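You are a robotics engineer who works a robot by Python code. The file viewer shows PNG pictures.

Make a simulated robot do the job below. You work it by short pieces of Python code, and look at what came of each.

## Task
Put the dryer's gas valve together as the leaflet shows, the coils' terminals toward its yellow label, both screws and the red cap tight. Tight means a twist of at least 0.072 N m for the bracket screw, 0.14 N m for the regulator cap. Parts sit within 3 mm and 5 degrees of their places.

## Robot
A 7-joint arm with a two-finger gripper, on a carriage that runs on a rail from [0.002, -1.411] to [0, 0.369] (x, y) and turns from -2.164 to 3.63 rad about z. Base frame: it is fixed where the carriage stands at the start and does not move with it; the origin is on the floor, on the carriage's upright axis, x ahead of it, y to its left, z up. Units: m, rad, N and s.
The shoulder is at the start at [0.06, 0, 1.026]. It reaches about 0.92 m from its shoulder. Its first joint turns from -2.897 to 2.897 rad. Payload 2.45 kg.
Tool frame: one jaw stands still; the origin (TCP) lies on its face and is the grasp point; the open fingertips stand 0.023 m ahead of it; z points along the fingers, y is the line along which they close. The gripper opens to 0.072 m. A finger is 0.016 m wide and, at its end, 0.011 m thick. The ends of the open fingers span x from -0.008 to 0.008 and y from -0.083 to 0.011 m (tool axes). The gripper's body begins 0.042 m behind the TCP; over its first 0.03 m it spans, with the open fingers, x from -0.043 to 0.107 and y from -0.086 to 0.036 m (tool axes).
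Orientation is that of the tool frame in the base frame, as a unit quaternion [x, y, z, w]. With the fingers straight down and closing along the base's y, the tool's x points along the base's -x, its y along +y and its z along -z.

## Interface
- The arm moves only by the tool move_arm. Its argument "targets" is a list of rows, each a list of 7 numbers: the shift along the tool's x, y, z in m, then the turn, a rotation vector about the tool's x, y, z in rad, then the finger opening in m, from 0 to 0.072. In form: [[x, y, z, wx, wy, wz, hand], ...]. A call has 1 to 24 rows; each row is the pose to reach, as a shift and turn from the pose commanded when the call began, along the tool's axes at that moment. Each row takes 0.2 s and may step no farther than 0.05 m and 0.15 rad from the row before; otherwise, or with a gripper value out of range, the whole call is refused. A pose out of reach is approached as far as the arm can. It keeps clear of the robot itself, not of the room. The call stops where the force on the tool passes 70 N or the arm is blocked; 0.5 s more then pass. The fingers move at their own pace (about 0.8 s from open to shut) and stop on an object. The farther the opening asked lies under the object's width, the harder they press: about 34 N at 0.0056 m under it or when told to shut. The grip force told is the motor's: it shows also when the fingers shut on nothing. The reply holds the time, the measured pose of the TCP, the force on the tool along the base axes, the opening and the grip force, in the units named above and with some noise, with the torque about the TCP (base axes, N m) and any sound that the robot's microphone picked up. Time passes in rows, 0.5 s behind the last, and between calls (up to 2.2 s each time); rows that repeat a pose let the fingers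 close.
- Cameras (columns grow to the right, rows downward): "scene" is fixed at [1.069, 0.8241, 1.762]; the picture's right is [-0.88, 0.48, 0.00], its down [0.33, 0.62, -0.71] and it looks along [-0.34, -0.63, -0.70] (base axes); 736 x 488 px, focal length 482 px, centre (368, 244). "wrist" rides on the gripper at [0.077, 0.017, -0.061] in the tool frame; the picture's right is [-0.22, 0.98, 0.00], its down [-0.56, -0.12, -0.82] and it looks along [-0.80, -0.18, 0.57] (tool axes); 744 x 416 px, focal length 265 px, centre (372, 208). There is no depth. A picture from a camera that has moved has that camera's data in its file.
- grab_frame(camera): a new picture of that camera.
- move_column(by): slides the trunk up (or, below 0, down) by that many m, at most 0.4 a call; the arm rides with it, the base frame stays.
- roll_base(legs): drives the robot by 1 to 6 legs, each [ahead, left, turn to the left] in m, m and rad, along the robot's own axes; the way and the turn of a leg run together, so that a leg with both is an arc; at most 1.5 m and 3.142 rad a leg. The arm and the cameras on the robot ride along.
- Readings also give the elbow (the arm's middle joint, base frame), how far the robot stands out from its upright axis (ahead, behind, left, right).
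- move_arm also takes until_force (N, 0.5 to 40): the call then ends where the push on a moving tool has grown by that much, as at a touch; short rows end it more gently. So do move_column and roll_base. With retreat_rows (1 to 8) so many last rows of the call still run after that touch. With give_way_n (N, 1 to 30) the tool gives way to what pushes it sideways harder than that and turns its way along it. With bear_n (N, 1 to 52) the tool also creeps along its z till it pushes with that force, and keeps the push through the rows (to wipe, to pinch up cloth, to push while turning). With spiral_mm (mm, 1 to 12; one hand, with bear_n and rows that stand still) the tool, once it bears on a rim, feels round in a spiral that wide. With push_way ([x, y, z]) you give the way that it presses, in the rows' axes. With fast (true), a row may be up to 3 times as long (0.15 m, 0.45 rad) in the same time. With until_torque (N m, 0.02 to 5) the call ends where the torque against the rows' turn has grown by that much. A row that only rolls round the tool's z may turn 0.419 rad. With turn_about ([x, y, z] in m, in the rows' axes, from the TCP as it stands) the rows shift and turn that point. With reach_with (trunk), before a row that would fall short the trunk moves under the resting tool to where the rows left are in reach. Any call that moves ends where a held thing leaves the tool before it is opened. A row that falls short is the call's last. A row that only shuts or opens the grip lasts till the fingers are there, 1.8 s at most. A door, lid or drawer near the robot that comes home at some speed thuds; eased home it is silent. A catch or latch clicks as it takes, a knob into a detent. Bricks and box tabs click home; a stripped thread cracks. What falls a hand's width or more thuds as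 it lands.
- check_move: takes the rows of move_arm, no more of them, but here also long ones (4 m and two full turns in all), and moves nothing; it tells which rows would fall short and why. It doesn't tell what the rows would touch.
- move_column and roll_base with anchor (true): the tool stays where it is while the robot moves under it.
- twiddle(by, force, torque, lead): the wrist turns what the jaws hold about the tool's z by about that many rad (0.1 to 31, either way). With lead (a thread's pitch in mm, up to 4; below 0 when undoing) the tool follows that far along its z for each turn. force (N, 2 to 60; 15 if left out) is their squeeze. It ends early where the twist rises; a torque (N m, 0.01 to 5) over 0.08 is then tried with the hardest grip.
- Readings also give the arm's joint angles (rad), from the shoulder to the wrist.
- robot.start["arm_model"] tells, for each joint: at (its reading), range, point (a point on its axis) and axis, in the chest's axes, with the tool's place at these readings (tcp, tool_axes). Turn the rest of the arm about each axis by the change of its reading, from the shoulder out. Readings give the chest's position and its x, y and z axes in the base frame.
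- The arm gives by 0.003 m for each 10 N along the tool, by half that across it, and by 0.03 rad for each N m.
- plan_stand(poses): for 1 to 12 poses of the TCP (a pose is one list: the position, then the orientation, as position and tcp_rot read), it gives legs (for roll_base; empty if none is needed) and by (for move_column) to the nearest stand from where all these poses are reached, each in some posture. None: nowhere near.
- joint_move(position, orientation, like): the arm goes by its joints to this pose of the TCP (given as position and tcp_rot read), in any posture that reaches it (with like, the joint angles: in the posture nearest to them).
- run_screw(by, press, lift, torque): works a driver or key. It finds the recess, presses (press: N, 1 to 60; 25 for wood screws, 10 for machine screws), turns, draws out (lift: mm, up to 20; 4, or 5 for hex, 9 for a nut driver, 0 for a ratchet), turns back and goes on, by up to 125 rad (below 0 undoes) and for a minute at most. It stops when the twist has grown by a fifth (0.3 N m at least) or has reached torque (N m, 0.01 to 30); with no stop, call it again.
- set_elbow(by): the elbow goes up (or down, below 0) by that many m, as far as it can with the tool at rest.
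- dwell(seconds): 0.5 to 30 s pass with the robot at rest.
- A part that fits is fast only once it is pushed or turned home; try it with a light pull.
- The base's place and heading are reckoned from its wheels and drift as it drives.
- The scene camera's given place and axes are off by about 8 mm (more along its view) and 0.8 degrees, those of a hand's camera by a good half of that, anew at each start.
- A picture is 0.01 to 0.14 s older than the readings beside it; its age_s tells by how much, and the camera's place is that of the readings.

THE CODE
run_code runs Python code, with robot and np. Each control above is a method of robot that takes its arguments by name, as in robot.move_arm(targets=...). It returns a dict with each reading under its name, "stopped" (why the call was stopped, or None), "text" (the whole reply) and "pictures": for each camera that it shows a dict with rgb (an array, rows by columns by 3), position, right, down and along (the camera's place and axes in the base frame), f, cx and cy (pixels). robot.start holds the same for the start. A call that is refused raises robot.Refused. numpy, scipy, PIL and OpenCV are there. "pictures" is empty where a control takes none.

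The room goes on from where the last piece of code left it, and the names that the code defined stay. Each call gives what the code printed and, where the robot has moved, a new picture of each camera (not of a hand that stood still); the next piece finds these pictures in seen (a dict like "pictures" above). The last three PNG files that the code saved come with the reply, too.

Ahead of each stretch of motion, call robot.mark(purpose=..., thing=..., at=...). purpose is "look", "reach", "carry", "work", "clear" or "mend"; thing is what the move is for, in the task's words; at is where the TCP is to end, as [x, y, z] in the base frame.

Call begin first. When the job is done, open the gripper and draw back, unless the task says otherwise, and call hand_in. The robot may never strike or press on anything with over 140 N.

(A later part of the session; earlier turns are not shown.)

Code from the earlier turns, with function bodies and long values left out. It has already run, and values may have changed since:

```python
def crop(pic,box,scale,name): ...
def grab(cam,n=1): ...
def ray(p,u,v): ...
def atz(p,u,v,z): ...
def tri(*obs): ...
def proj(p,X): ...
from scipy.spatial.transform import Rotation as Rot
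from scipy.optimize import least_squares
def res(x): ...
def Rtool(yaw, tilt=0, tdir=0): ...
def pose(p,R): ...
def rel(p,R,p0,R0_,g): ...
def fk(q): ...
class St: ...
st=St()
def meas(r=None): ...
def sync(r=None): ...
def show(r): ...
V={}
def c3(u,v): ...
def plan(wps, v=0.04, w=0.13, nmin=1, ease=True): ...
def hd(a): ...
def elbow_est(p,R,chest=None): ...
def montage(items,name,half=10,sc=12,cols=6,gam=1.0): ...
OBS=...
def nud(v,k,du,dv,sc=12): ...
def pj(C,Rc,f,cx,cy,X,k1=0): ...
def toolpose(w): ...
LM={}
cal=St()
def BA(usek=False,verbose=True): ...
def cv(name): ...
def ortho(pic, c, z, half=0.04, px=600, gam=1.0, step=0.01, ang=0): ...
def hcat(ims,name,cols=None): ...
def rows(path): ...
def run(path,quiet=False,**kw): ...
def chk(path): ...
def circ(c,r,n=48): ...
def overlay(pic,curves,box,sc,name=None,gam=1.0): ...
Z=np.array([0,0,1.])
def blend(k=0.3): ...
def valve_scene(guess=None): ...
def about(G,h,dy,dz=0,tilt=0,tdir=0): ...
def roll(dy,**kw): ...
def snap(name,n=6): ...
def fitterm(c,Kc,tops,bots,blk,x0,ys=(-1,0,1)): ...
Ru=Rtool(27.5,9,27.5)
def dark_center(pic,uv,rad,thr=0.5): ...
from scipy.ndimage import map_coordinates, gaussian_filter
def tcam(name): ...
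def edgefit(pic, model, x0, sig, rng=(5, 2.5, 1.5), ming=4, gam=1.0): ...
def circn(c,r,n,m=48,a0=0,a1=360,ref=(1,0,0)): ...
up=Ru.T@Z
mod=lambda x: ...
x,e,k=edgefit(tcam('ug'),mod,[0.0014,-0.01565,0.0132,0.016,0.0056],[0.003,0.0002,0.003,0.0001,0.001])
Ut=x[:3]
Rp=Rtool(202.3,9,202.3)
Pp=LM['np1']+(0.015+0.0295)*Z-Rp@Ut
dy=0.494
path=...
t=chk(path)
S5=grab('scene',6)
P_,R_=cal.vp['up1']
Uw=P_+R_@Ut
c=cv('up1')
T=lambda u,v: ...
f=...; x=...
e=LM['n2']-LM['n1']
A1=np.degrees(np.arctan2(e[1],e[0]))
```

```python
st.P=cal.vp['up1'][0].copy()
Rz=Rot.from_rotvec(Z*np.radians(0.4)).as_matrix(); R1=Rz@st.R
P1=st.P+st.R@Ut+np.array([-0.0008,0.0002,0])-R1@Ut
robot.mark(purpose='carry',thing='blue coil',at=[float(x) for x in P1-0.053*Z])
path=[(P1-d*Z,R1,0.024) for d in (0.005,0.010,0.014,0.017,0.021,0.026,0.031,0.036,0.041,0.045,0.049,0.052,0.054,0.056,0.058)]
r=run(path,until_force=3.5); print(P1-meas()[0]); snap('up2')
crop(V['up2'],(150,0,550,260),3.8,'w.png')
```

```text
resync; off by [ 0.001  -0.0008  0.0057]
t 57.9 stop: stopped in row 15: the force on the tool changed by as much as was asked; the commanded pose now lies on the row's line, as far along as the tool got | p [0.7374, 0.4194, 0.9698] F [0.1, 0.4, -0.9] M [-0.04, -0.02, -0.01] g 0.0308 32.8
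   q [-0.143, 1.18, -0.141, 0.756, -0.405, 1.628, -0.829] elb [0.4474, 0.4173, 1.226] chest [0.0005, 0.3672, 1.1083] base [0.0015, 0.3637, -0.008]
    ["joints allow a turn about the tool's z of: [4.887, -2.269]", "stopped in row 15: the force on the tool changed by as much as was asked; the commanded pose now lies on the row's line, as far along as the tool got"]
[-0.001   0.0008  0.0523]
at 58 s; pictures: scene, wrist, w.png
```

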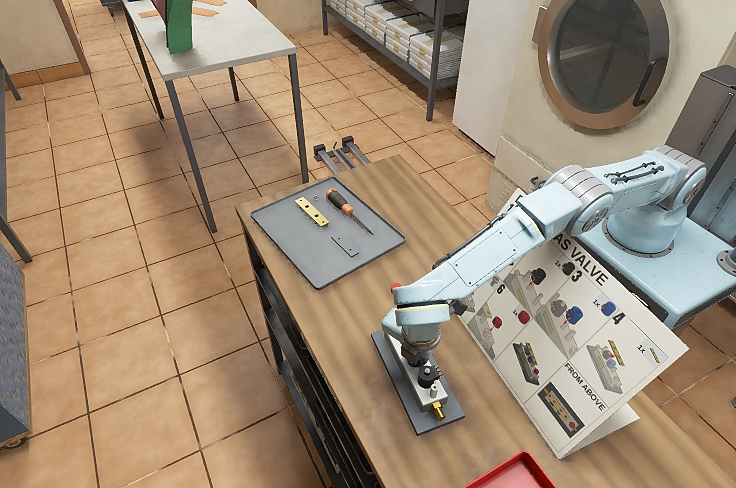

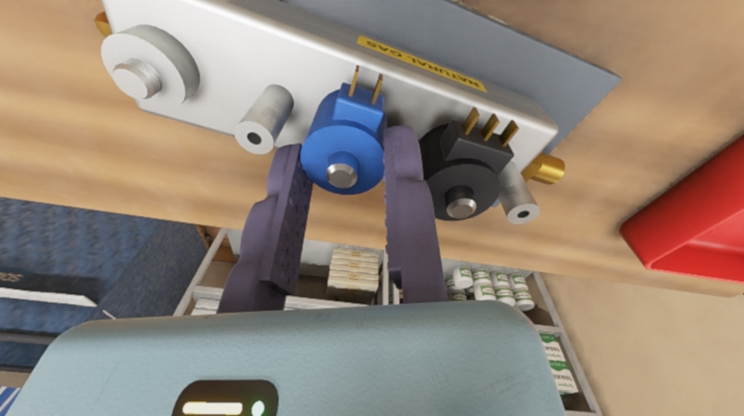

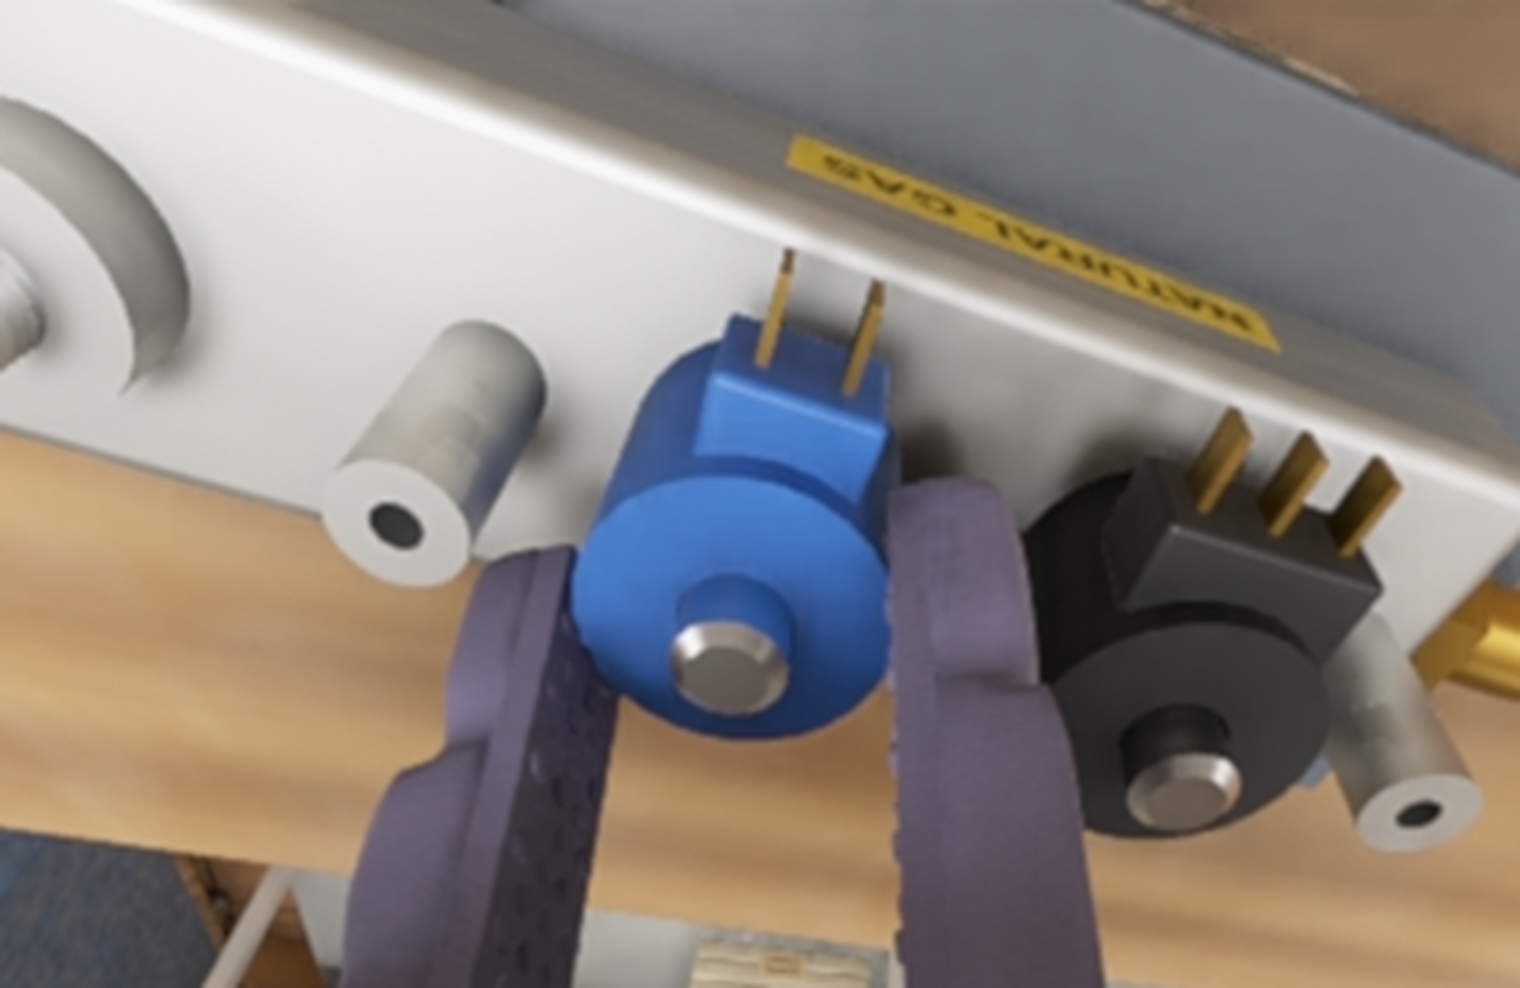

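```python
st.P=np.array([P1[0]+0.0003,P1[1]-0.0003,0.9695]); y=st.R[:,1]
Bc=(LM['bh1']+LM['bh2']+LM['bh3']+LM['bh4'])/4; e=LM['bh4']-LM['bh1']; HBk=np.degrees(np.arctan2(e[1],e[0]))+180; print(Bc,HBk,np.linalg.norm(e),np.linalg.norm(LM['bh3']-LM['bh2']),np.linalg.norm(LM['bh1']-LM['bh2']))
Rk=Rtool(HBk,10,HBk); Pk=Bc-0.0065*Z-0.023*Rk[:,2]+0.014*Rk[:,1]
Ph=Pk+0.006*Rk[:,1]+np.array([0,0.295,0.06])
pre=[(st.P,st.R,0.037),(st.P+0.0015*y+0.002*Z,st.R,0.040),(st.P+0.002*y+0.014*Z,st.R,0.040)]
def then(pre,wps,**kw):
    sv=(st.P,st.R,st.g); st.P,st.R,st.g=pre[-1]
    try: rest=plan(wps,**kw)
    finally: st.P,st.R,st.g=sv
    return pre+rest
path=then(pre,[(pre[-1][0]+np.array([-0.003,-0.004,0.028]),Rtool(206,9,206),0.042),((0.715,0.30,1.015),Rtool(245,10,245)),(Ph,Rk,0.042)])
robot.mark(purpose='clear',thing='blue coil',at=[float(x) for x in Ph])
t=chk(path); print(len(path),t,[float(elbow_est(p,R)[1][2].round(2)) for p,R,g in path])
if 'every' in t:
    r=run(path); blend(); snap('k0')
    robot.mark(purpose='reach',thing='bracket',at=[float(x) for x in Pk])
    if r['elbow'][2]>1.22: roll(-0.295); snap('kh'); crop(V['kh'],(100,0,600,300),3,'w.png')
    crop(V['k0'],(150,100,450,300),5,'w0.png')
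```

```text
[ 0.7239 -0.1383  0.8954] 278.78469948056454 0.11170165053494743 0.04798501320222764 0.03174766321678314
15 every row is in reach [1.23, 1.23, 1.24, 1.25, 1.26, 1.27, 1.28, 1.29, 1.3, 1.3, 1.3, 1.3, 1.3, 1.29, 1.29]
t 61.7 stop: None | p [0.7028, 0.1585, 0.9704] F [-1.1, -0.4, -0.2] M [0.03, 0.01, 0.02] g 0.0427 0.1
   q [0.316, 1.026, 0.106, 1.094, -0.614, 1.143, -2.138] elb [0.4093, 0.2555, 1.2845] chest [0.0004, 0.3673, 1.1083] base [0.0015, 0.3637, -0.008]
    ["joints allow a turn about the tool's z of: [6.283, -1.047]"]
rolled [-0.0001 -0.2935  0.001 ] tcp moved [ 0.0002 -0.2956 -0.0007]
t 63.6 stop: None | p [0.7035, -0.1377, 0.9705] F [0.2, -1.1, -0.1] M [0.02, 0.03, -0.02] g 0.0427 0.1
   q [0.316, 1.025, 0.106, 1.096, -0.613, 1.143, -2.136] elb [0.4085, -0.0396, 1.2844] chest [-0.0016, 0.0711, 1.1064] base [0.0014, 0.0702, -0.007]
at 64 s; pictures: scene, wrist, w.png, w0.png
```

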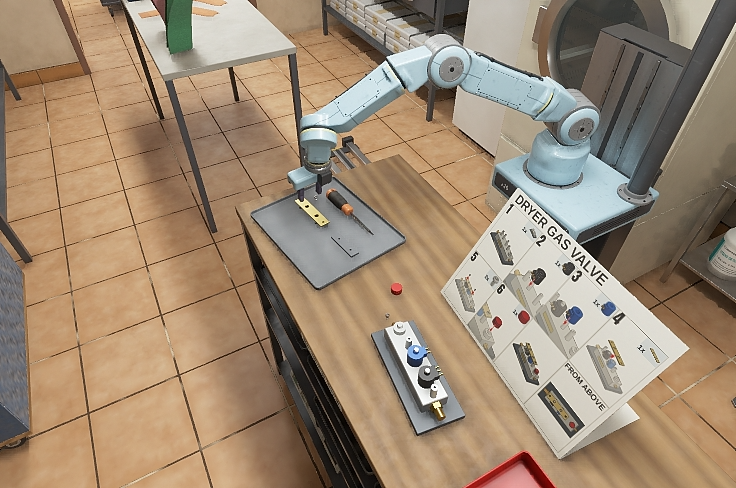

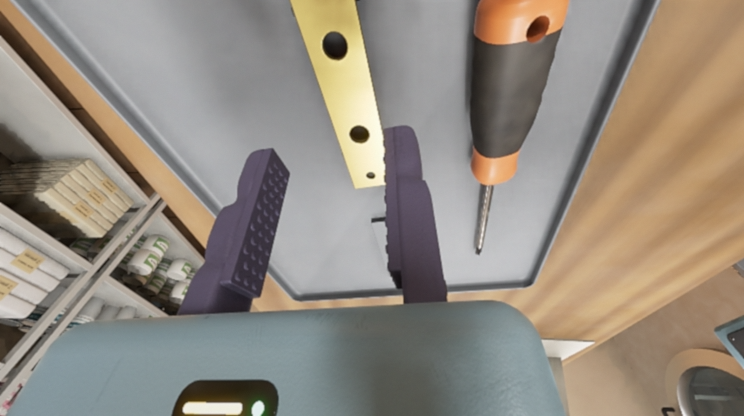

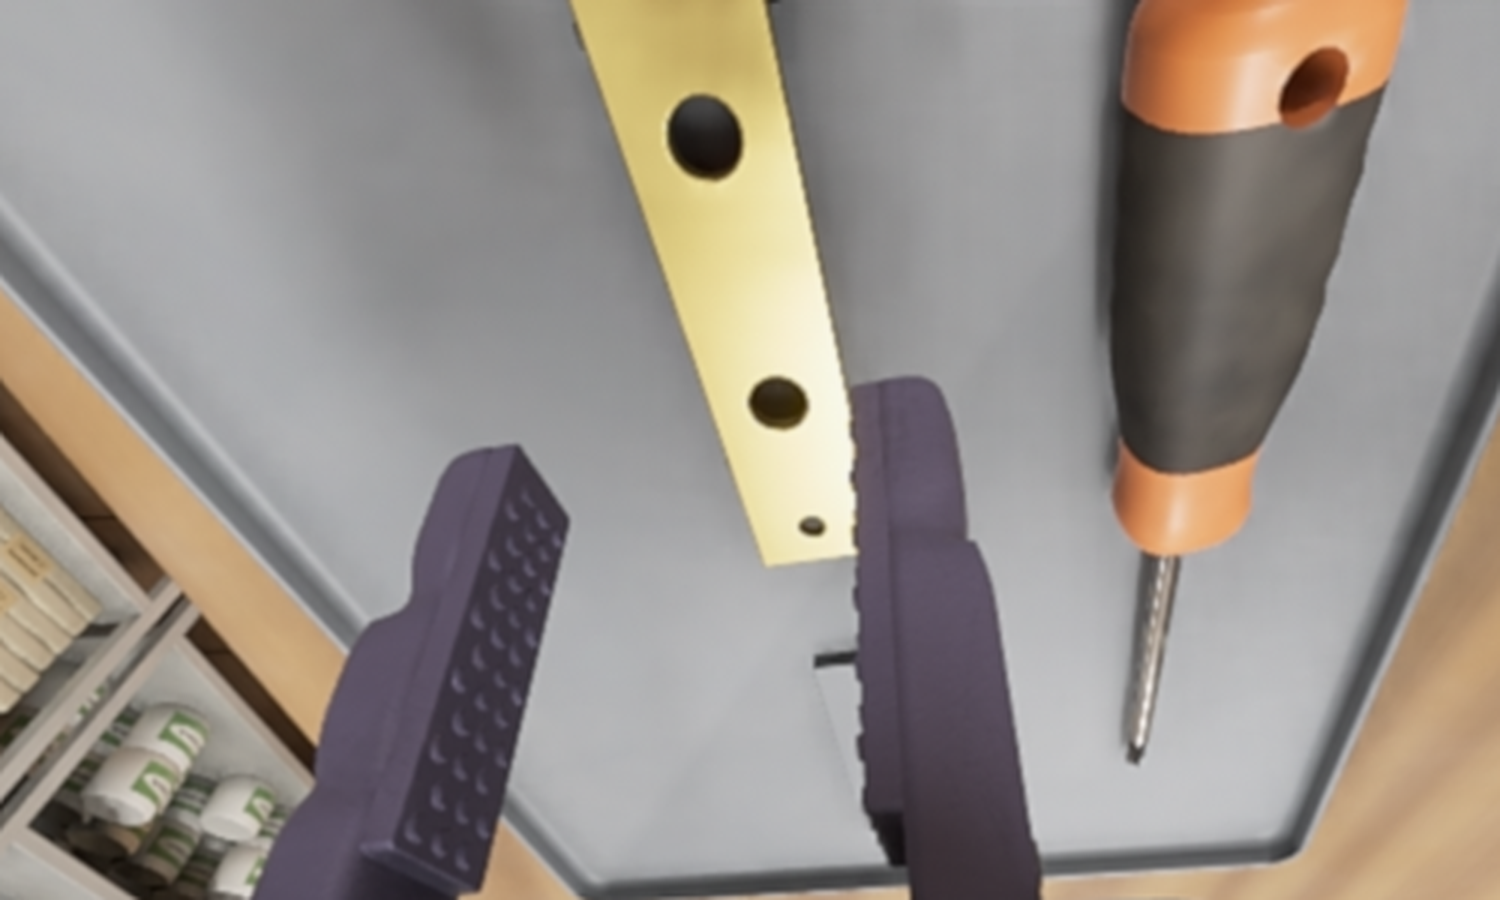

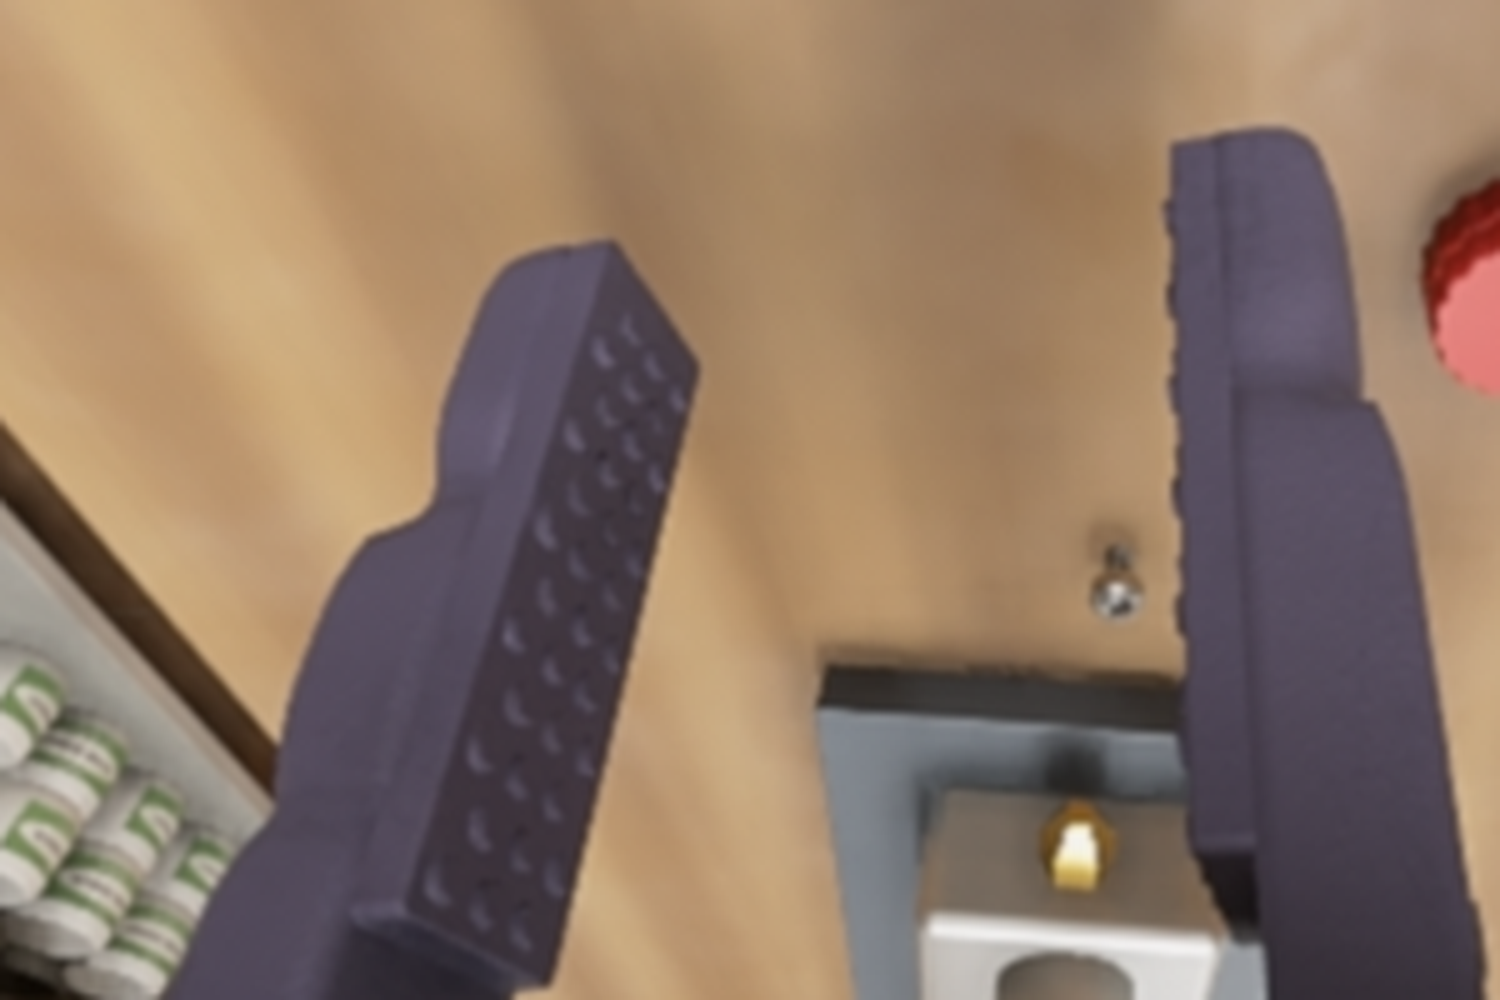

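```python
OBS['kh']={k:(100+u/3,v/3) for k,(u,v) in dict(bh2=(705.5,138),bh3=(778.5,403),bh4=(812,526),tip=(1134,763)).items()}
BA(verbose=False)
c=cv('kh')
def brmodel(x,holes=(-0.024,0.024,-0.056),edges=((1,-0.015,0.03),(-1,-0.06,0.03))):
    R=Rot.from_rotvec(x[3:6]).as_matrix()@RB0; a,b,n=R.T; C=np.array(x[:3])
    cs=[circn(C+s*a,x[6] if abs(s)<0.04 else x[7],n,32 if abs(s)<0.04 else 16,ref=a) for s in holes]
    cs+=[C+k*x[8]*b+np.linspace(s0,s1,30)[:,None]*a for k,s0,s1 in edges]
    return cs
Bc=(LM['bh1']+LM['bh2']+LM['bh3']+LM['bh4'])/4; RB0=Rtool(HBk)
x,e,k=edgefit(c,brmodel,np.r_[Bc,0,0,0,0.0057,0.0027,0.014],[.002,.002,.0003,.002,.002,.02,.001,.001,.001]); print(Bc,x,e,k)
overlay(c,brmodel(x),(260,0,440,200),6,'w.png')
Bc=x[:3]; HBk+=np.degrees(x[5]); BW=x[8]; xb=x
Rk=Rtool(HBk,10,HBk); y=Rk[:,1]; Pk=Bc-0.0065*Z-0.023*Rk[:,2]+BW*y
st.P=st.P+0.7*(cal.vp['kh'][0]-st.P); print(Rot.from_matrix(cal.vp['kh'][1]@st.R.T).as_rotvec())
robot.mark(purpose='reach',thing='bracket',at=[float(v) for v in Pk])
path=[(Pk+0.006*y+0.045*Z,Rk,0.042),(Pk+0.005*y+0.022*Z,Rk,0.042),(Pk+0.004*y+0.008*Z,Rk,0.038),(Pk+0.0025*y+0.0005*Z,Rk,0.036)]
if e<0.5:
    r=run(path); snap('kg0'); c=cv('kg0'); RB0=Rtool(HBk)
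    m2=lambda x:brmodel(x,holes=(0.024,-0.024,-0.056),edges=((1,0.012,0.042),(-1,-0.06,0.042)))
    x,e,k=edgefit(c,m2,np.r_[Bc,0,0,0,xb[6:]],[.002,.002,.001,.002,.002,.02,.0001,.0001,.0001],rng=(7,3,1.5)); print(x,e,k)
    P_,R_=toolpose(V['kg0']); print(R_.T@(x[:3]-P_)); overlay(c,m2(x),(220,0,460,280),5,'w2.png')
```

```text
cost 29.953071225413794 155 cw [-0.0052  0.0004  0.01   -0.0067  0.0022 -0.0068] sd [0.0002 0.0004 0.0005 0.0016 0.0014 0.0014] C [ 0.0702  0.0103 -0.0559] 
cs [-0.0027 -0.0061  0.0126 -0.0023  0.0006 -0.0011] ex [ 0.0009 -0.0081 -0.     -0.     -0.0786 -0.    ] 
dg [[ 0.0002  0.0013  0.0006]
 [ 0.0005 -0.0003  0.001 ]
 [ 0.0001 -0.0001  0.0005]
 [ 0.0003 -0.0002  0.0008]
 [ 0.0003  0.0018 -0.0021]
 [-0.     -0.      0.    ]]
[ 0.7242 -0.1382  0.8953] [ 0.7242 -0.138   0.8953 -0.001  -0.     -0.0006  0.006   0.0028  0.0137] 0.12236393691798164 1.0
[ 0.001   0.0009 -0.0004]
t 64.7 stop: None | p [0.7076, -0.135, 0.9121] F [-0.6, -0.1, -0.3] M [0.0, -0.02, 0.01] g 0.0361 0.0
   q [0.311, 1.121, 0.103, 1.077, -0.606, 1.054, -2.084] elb [0.4255, -0.0434, 1.2484] chest [-0.0007, 0.0728, 1.1061] base [0.0014, 0.0704, -0.007]
    ["joints allow a turn about the tool's z of: [6.109, -1.047]"]
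[ 0.7239 -0.1379  0.8948 -0.0012 -0.0002  0.0005  0.006   0.0028  0.0136] 0.1291523595840488 0.986013986013986
[ 0.0029 -0.0159  0.0178]
at 65 s; pictures: scene, wrist, w.png, w2.png
```

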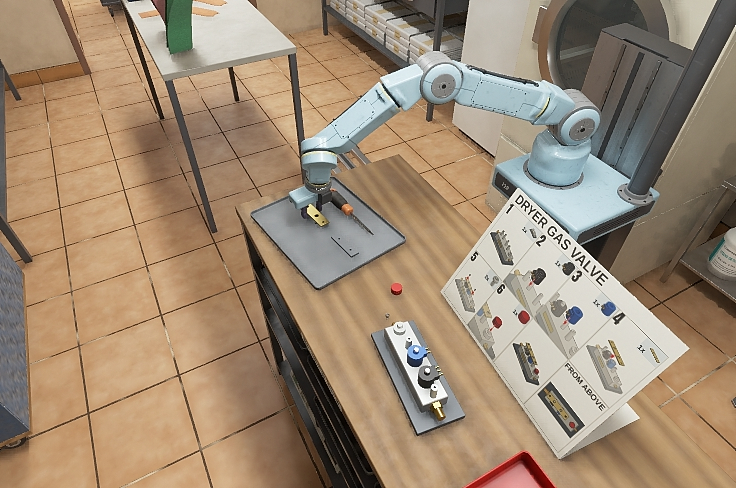

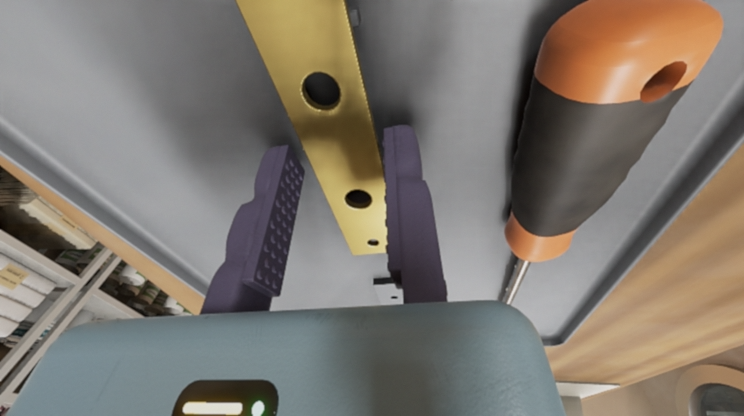

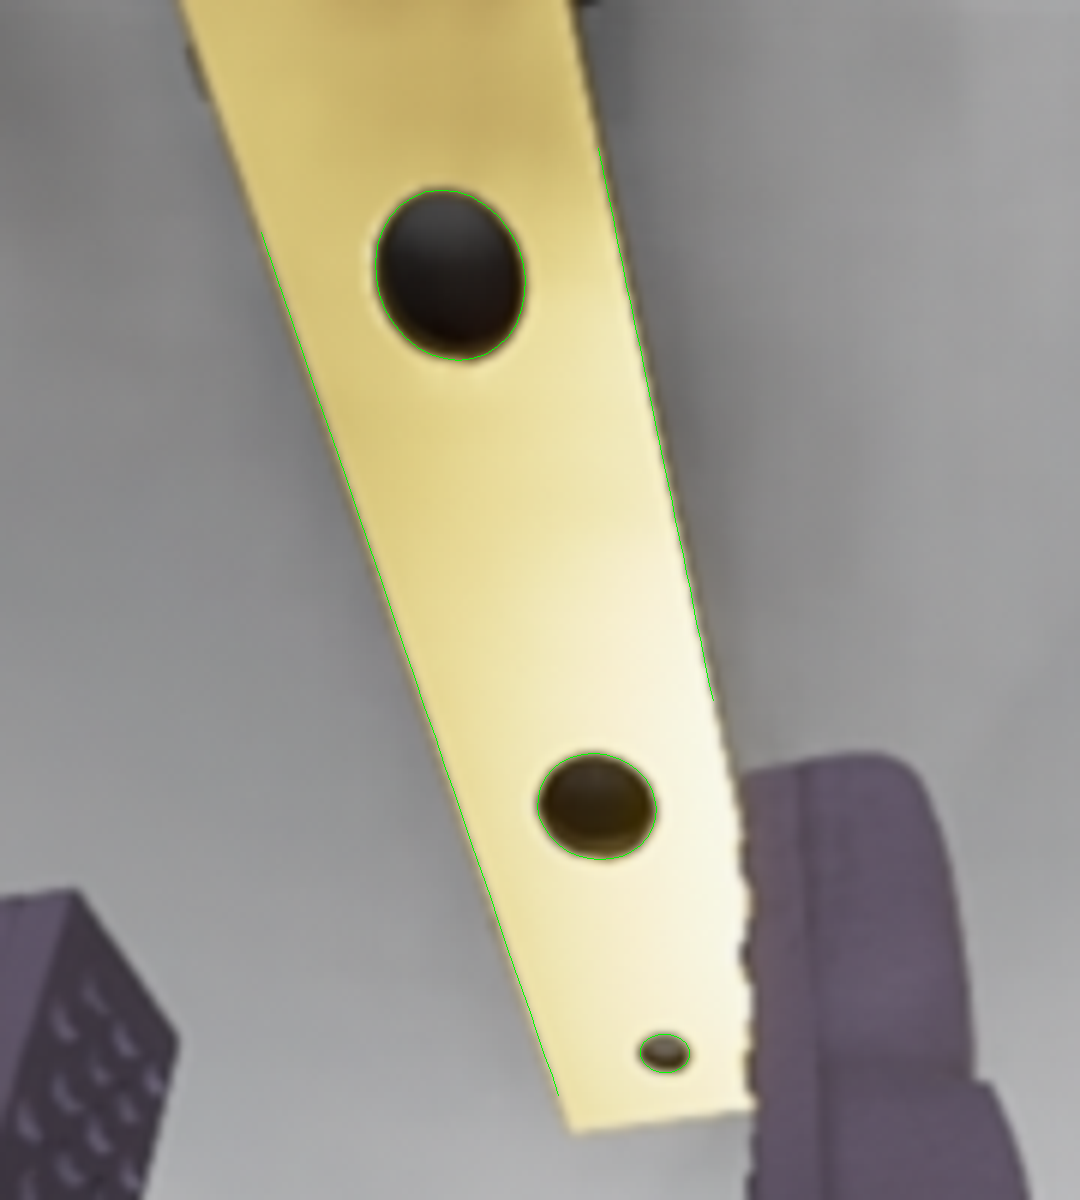

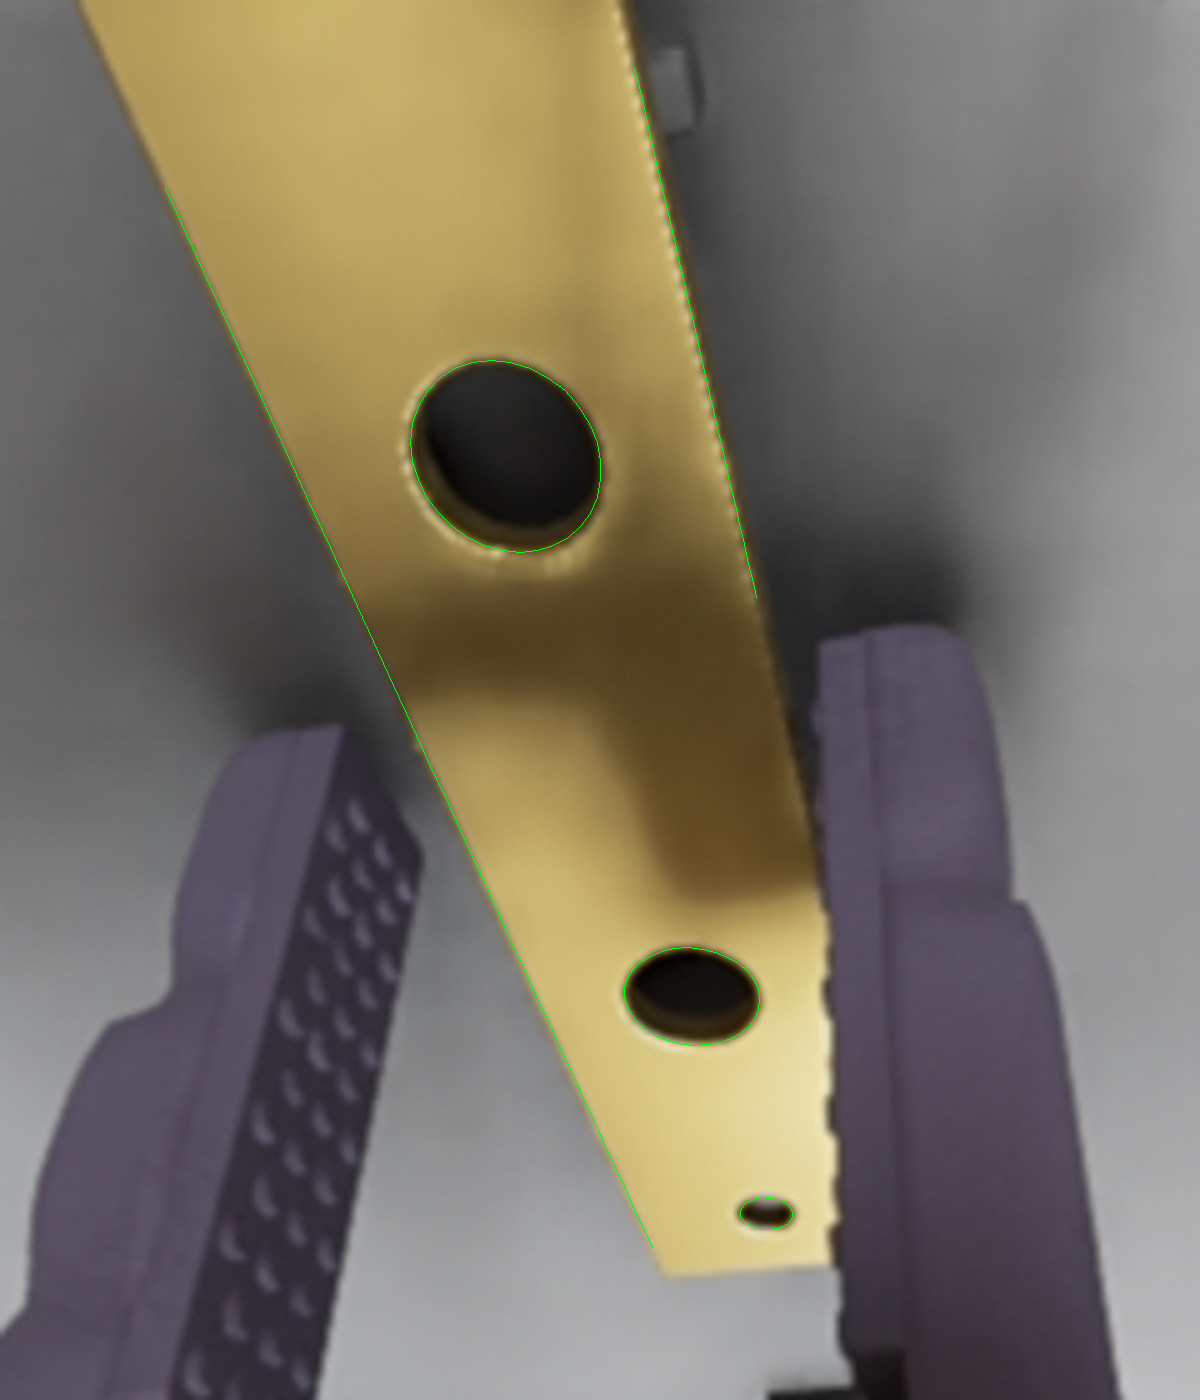

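```python
Pt=st.P-0.0019*y-0.0008*Z
r=run([(Pt,Rk,0.031),(Pt,Rk,0.020)]); snap('kg')
def brtool(name,x0):
    global RB0
    RB0=Rtool(0,10,0).T@Rtool(0)
    m=lambda x:brmodel(x,holes=(0.024,-0.024,-0.056),edges=((1,0.014,0.042),(-1,0.012,0.042),(-1,-0.06,-0.016)))
    x,e,k=edgefit(tcam(name),m,x0,[.002,.001,.001,.005,.02,.02,.0001,.0001,.0001],rng=(5,2.5,1.5)); print('in hand',x,e,k); return x
xt=brtool('kg',np.r_[0.0029,-0.014,0.017,0,0,0,xb[6:]])
Vm=(LM['n1']+LM['n2'])/2; Rp=Rtool(A1+180,10,A1+180); Pp=Vm+(0.002+0.024)*Z-Rp@xt[:3]
robot.mark(purpose='carry',thing='bracket',at=[float(v) for v in Pp-0.024*Z])
if 0.026<r['grip_width']<0.029:
    path=plan([(st.P+np.array([0,0.003,0.04]),Rk),(np.array([0.718,-0.03,0.992]),Rtool(272,10,272)),(Pp-[0,0.294,0],Rp)],v=0.035); print(chk(path))
    r=run(path); blend(); snap('k1'); xt=brtool('k1',xt)
    if r['elbow'][2]>1.22 and 0.026<r['grip_width']<0.029 and abs(xt[4])<0.03:
        roll(0.294); snap('kp'); crop(V['kp'],(200,0,460,280),5,'w.png'); S5=grab('scene',6); crop(S5,(370,300,470,410),10,'s.png')
```

```text
t 65.6 stop: None | p [0.7086, -0.1356, 0.9123] F [0.5, -0.4, 0.7] M [0.0, 0.0, 0.0] g 0.0268 33.0
   q [0.309, 1.124, 0.103, 1.068, -0.607, 1.059, -2.086] elb [0.4259, -0.0447, 1.2458] chest [-0.0008, 0.0728, 1.1061] base [0.0014, 0.0704, -0.007]
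    ["joints allow a turn about the tool's z of: [6.109, -1.047]"]
in hand [ 0.003  -0.0136  0.0175  0.0007  0.0031 -0.0006  0.006   0.0028  0.0136] 0.12636723006873704 0.9884393063583815
every row is in reach
t 68.3 stop: None | p [0.7289, 0.1434, 0.9966] F [-0.2, -1.0, -1.4] M [0.01, 0.0, 0.02] g 0.0268 33.4
   q [-0.145, 1.051, 0.028, 0.946, -0.621, 1.431, -1.614] elb [0.4262, 0.1231, 1.2735] chest [-0.0007, 0.0727, 1.1061] base [0.0014, 0.0704, -0.007]
    ["joints allow a turn about the tool's z of: [5.934, -1.571]"]
in hand [ 0.0023 -0.0138  0.0183  0.0062 -0.0118 -0.0006  0.0062  0.0027  0.0137] 0.14110066069153798 0.9942196531791907
rolled [-0.0021  0.2953  0.005 ] tcp moved [-0.0002  0.2947 -0.0003]
t 70.6 stop: None | p [0.7288, 0.4372, 0.9978] F [0.2, -0.5, -0.9] M [0.0, 0.0, -0.01] g 0.0268 33.2
   q [-0.143, 1.051, 0.03, 0.944, -0.621, 1.431, -1.614] elb [0.428, 0.4191, 1.2749] chest [-0.0013, 0.3669, 1.1063] base [-0.0007, 0.3657, -0.002]
at 71 s; pictures: scene, wrist, w.png, s.png
```

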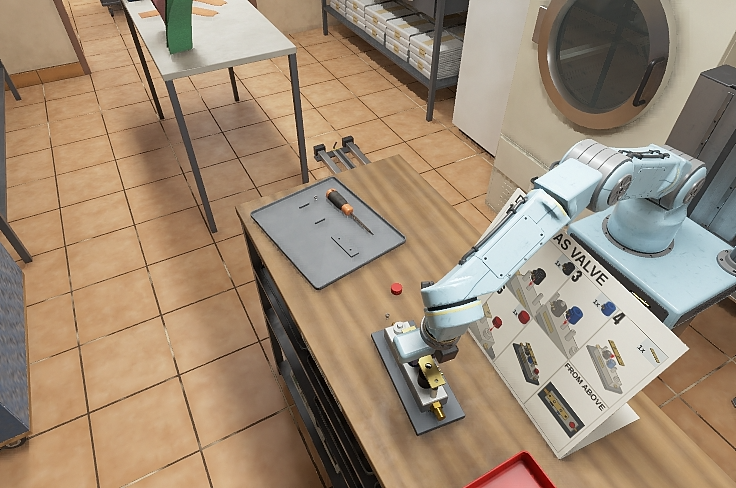

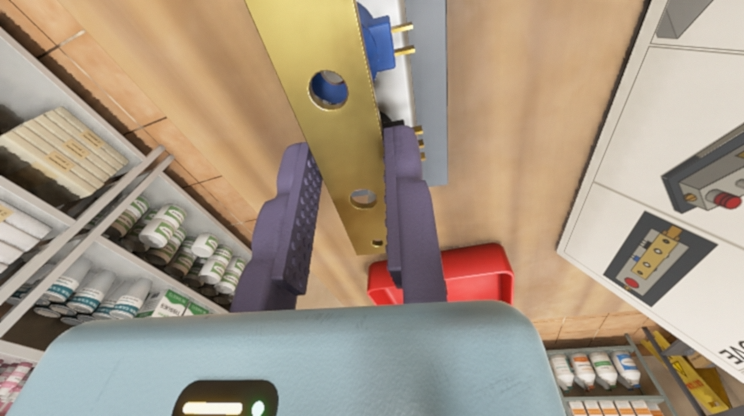

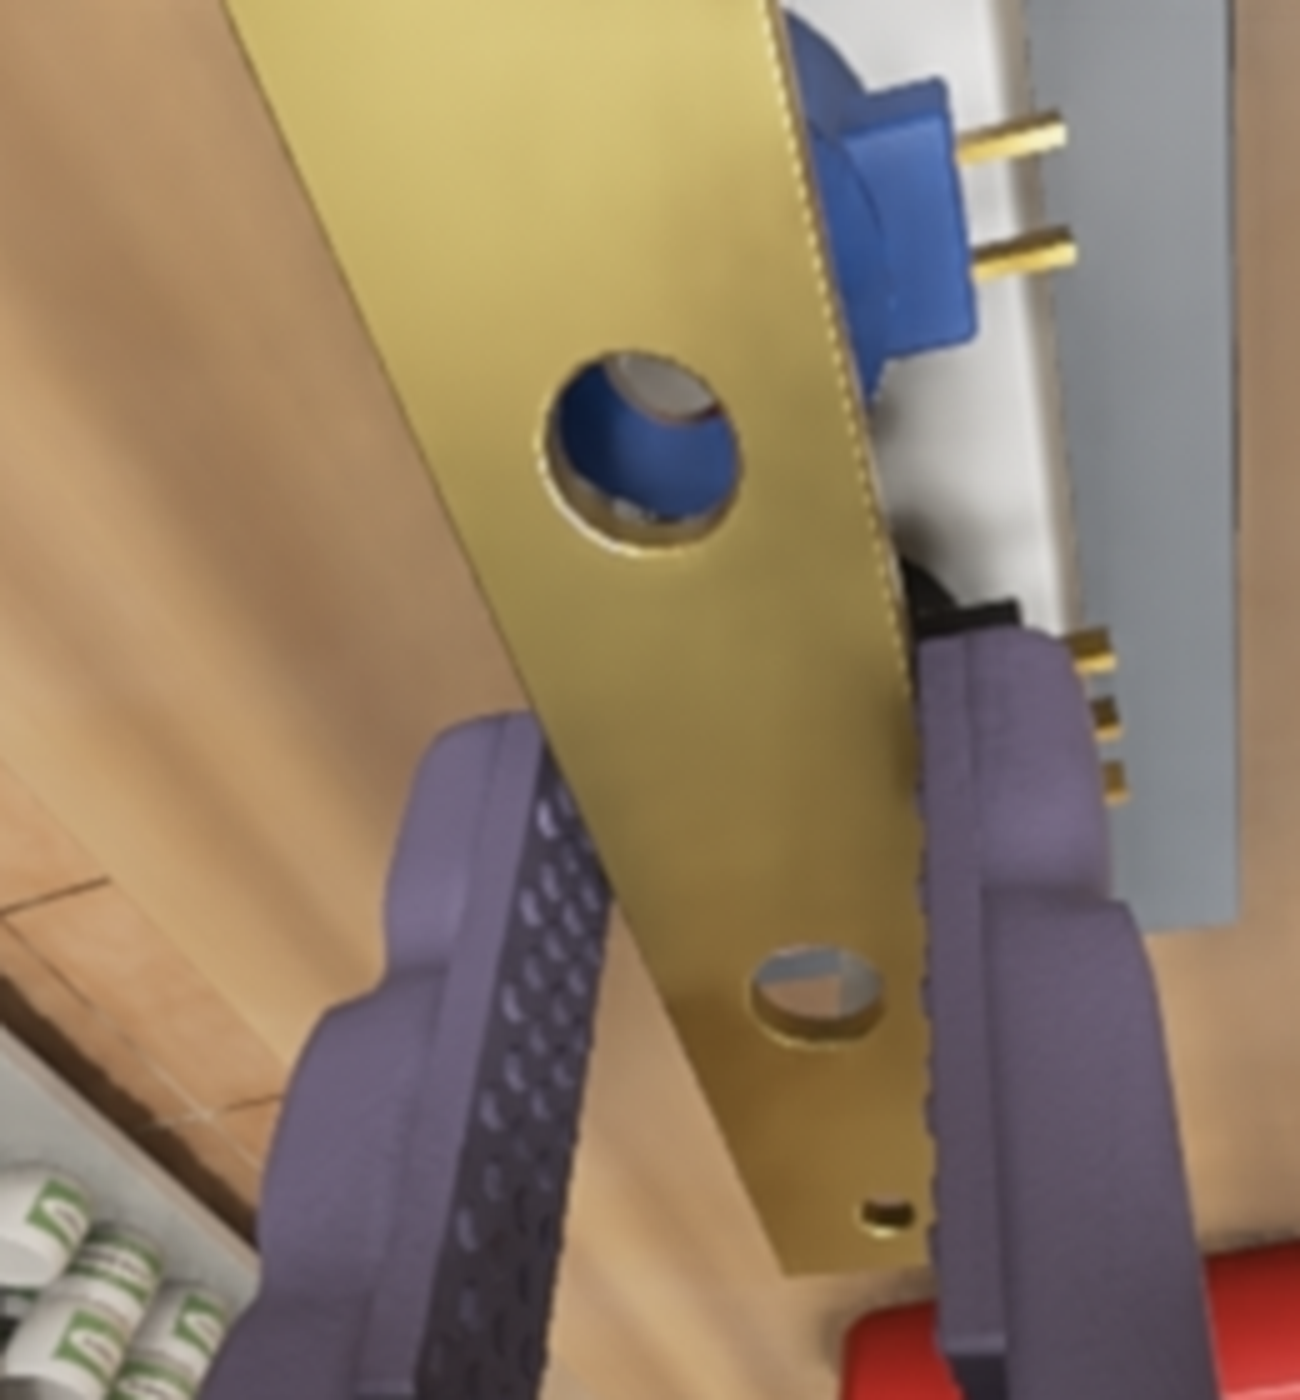

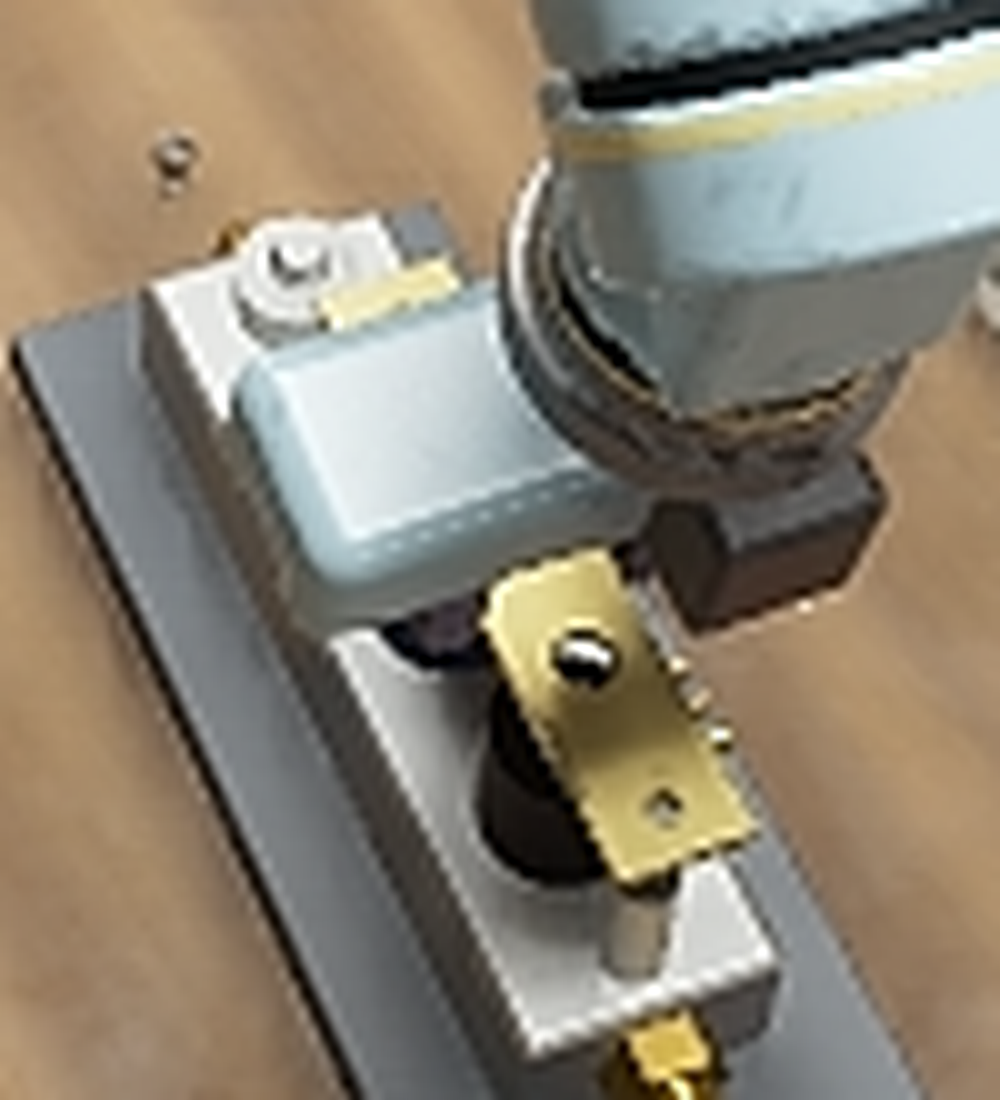

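```python
xt=brtool('kg',np.r_[0.0029,-0.014,0.017,0,0,0,xb[6:]])
c=cv('kp'); P_,R_=toolpose(V['kp'])
e=LM['n2']-LM['n1']; A1=np.degrees(np.arctan2(e[1],e[0])); Vm=(LM['n1']+LM['n2'])/2
Sc=cv('S3'); pcs=[atz(Sc,365+u/9,315+v/9,0.8928) for u,v in ((61,167),(435,45),(902,905),(475,1070))]
a=hd(A1);n=hd(A1+90); print([((p-Vm)@a,(p-Vm)@n) for p in pcs])
def vmodel(x):
    a=hd(A1+x[3]);n=hd(A1+90+x[3]);C=Vm+x[:3]; p1=C-0.024*a; L=lambda A,B,m=20:np.linspace(A,B,m)
    return [circn(p1+0.007*Z,0.005,Z,16,-50,50,ref=a),
            L(C+x[4]*n-0.0635*Z-0.02*a,C+x[4]*n-0.0635*Z+0.095*a,40),
            L(p1+0.0228*n-0.0036*Z-0.006*a,p1+0.0228*n-0.0036*Z+0.006*a,10),
            L(p1+0.017*n-0.0036*Z+0.0078*a,p1+0.0215*n-0.0036*Z+0.0078*a,6),
            L(p1+0.017*n-0.0036*Z-0.0078*a,p1+0.0215*n-0.0036*Z-0.0078*a,6),
            circn(p1-0.0003*Z,0.016,Z,12,90,120,ref=a)]
x,e_,k=edgefit(c,vmodel,[0,0,0,0,0.05],[.002,.002,.0005,.3,.0005],rng=(3,2,1.5),ming=2); print(x,e_,k)
overlay(c,vmodel(x),(290,0,460,200),7,'w.png',0.7)
Bw=P_+R_@xt[:3]; Rw=R_@Rot.from_rotvec(xt[3:6]).as_matrix()@RB0; print(Bw,Vm+x[:3],Rw[:,2],np.degrees(np.arctan2(Rw[1,0],Rw[0,0]))+180,A1+x[3])
```

```text
in hand [ 0.003  -0.0136  0.0175  0.0007  0.0031 -0.0006  0.006   0.0028  0.0136] 0.12636723006873704 0.9884393063583815
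[(np.float64(-0.1342554292231871), np.float64(-0.048392353929149035)), (np.float64(-0.1350291011826958), np.float64(0.049863215064575334)), (np.float64(0.09944777195351226), np.float64(0.048966973863680235)), (np.float64(0.09954745097249908), np.float64(-0.049022904403320106))]
[-0.0001  0.     -0.0007 -0.0845  0.0498] 0.1276569569765327 0.8152173913043478
[0.7413 0.4291 0.9816] [0.7416 0.4284 0.9554] [-0.0047 -0.008  -1.    ] 82.59835942562876 82.34941139074226
at 71 s; pictures: w.png
```

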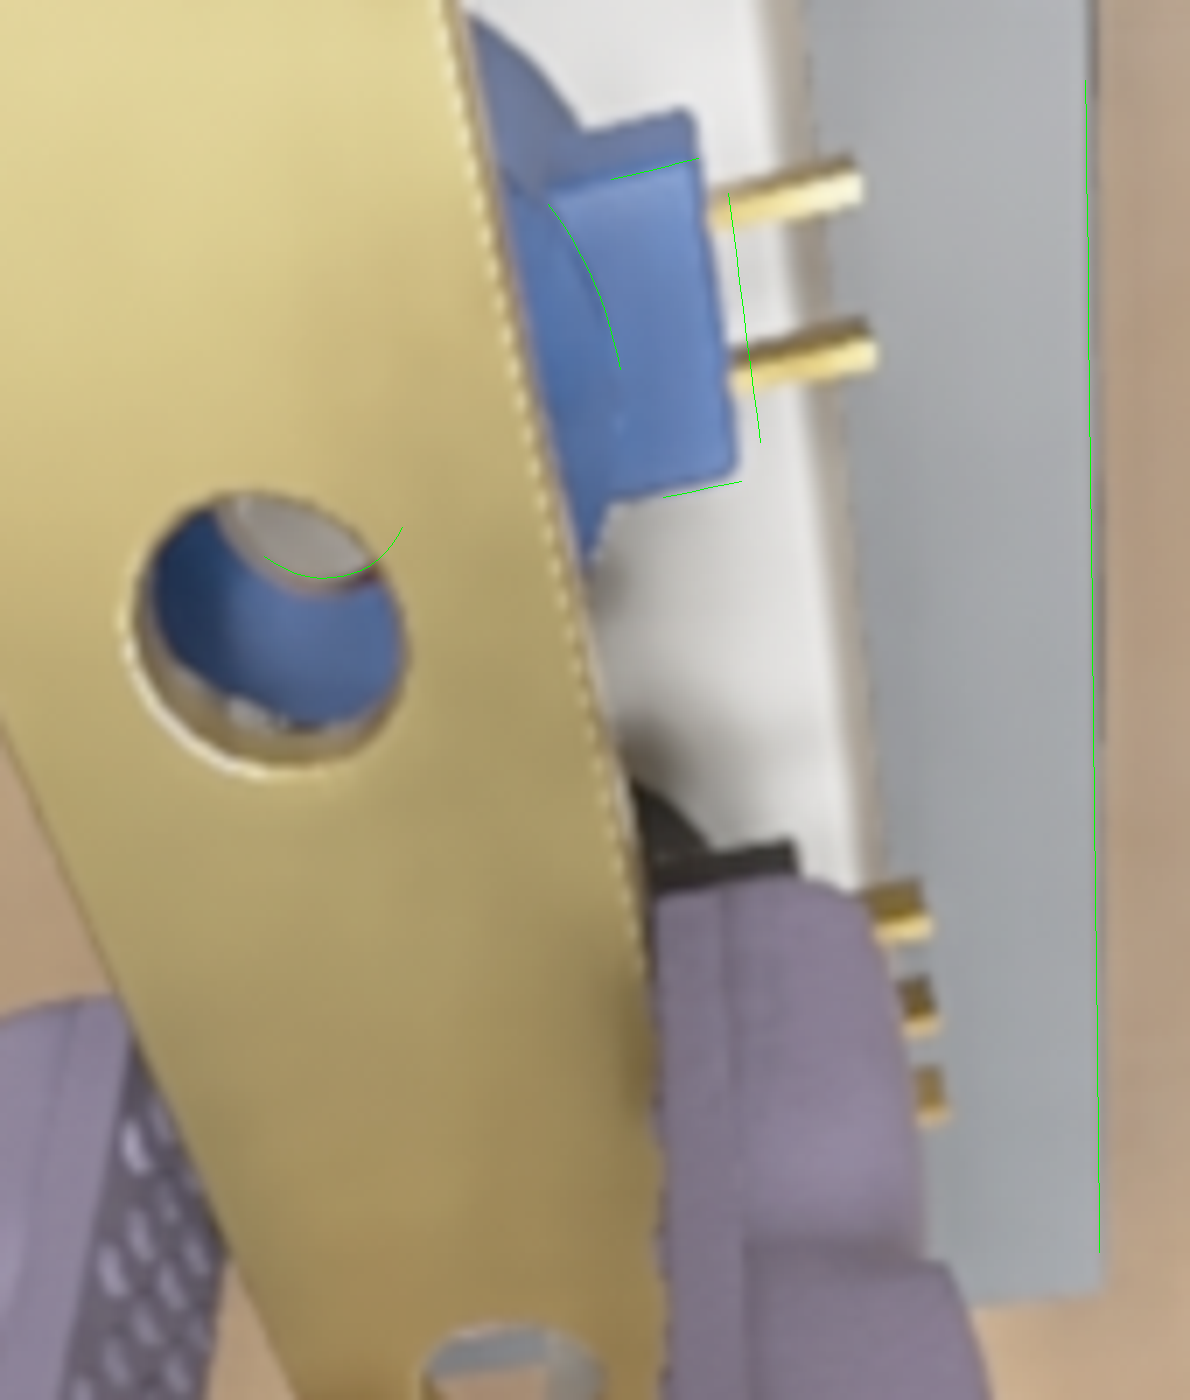

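```python
st.P=P_.copy()
R1=Rot.from_rotvec(Z*np.radians(-0.2)+np.array([0.004,-0.002,0])).as_matrix()@st.R
P1=st.P+st.R@xt[:3]+np.array([0.0006,-0.0003,0])-R1@xt[:3]
path=[(P1-d*Z,R1,0.020) for d in (0.005,0.010,0.014,0.017,0.0195,0.0215)]
r=run(path,until_force=3.5); snap('kp2'); crop(V['kp2'],(260,20,440,270),6,'w.png')
```

```text
resync; off by [-0.0003 -0.0008  0.0071]
t 72.2 stop: stopped in row 5: the force on the tool changed by as much as was asked; the commanded pose now lies on the row's line, as far along as the tool got | p [0.729, 0.4358, 0.9838] F [0.0, -0.4, -1.6] M [0.0, 0.03, -0.02] g 0.0268 32.9
   q [-0.141, 1.068, 0.031, 0.951, -0.614, 1.403, -1.599] elb [0.4298, 0.4166, 1.2676] chest [-0.0013, 0.3674, 1.1063] base [-0.0007, 0.3662, -0.002]
    ["joints allow a turn about the tool's z of: [5.934, -1.571]", "stopped in row 5: the force on the tool changed by as much as was asked; the commanded pose now lies on the row's line, as far along as the tool got"]
at 72 s; pictures: scene, wrist, w.png
```

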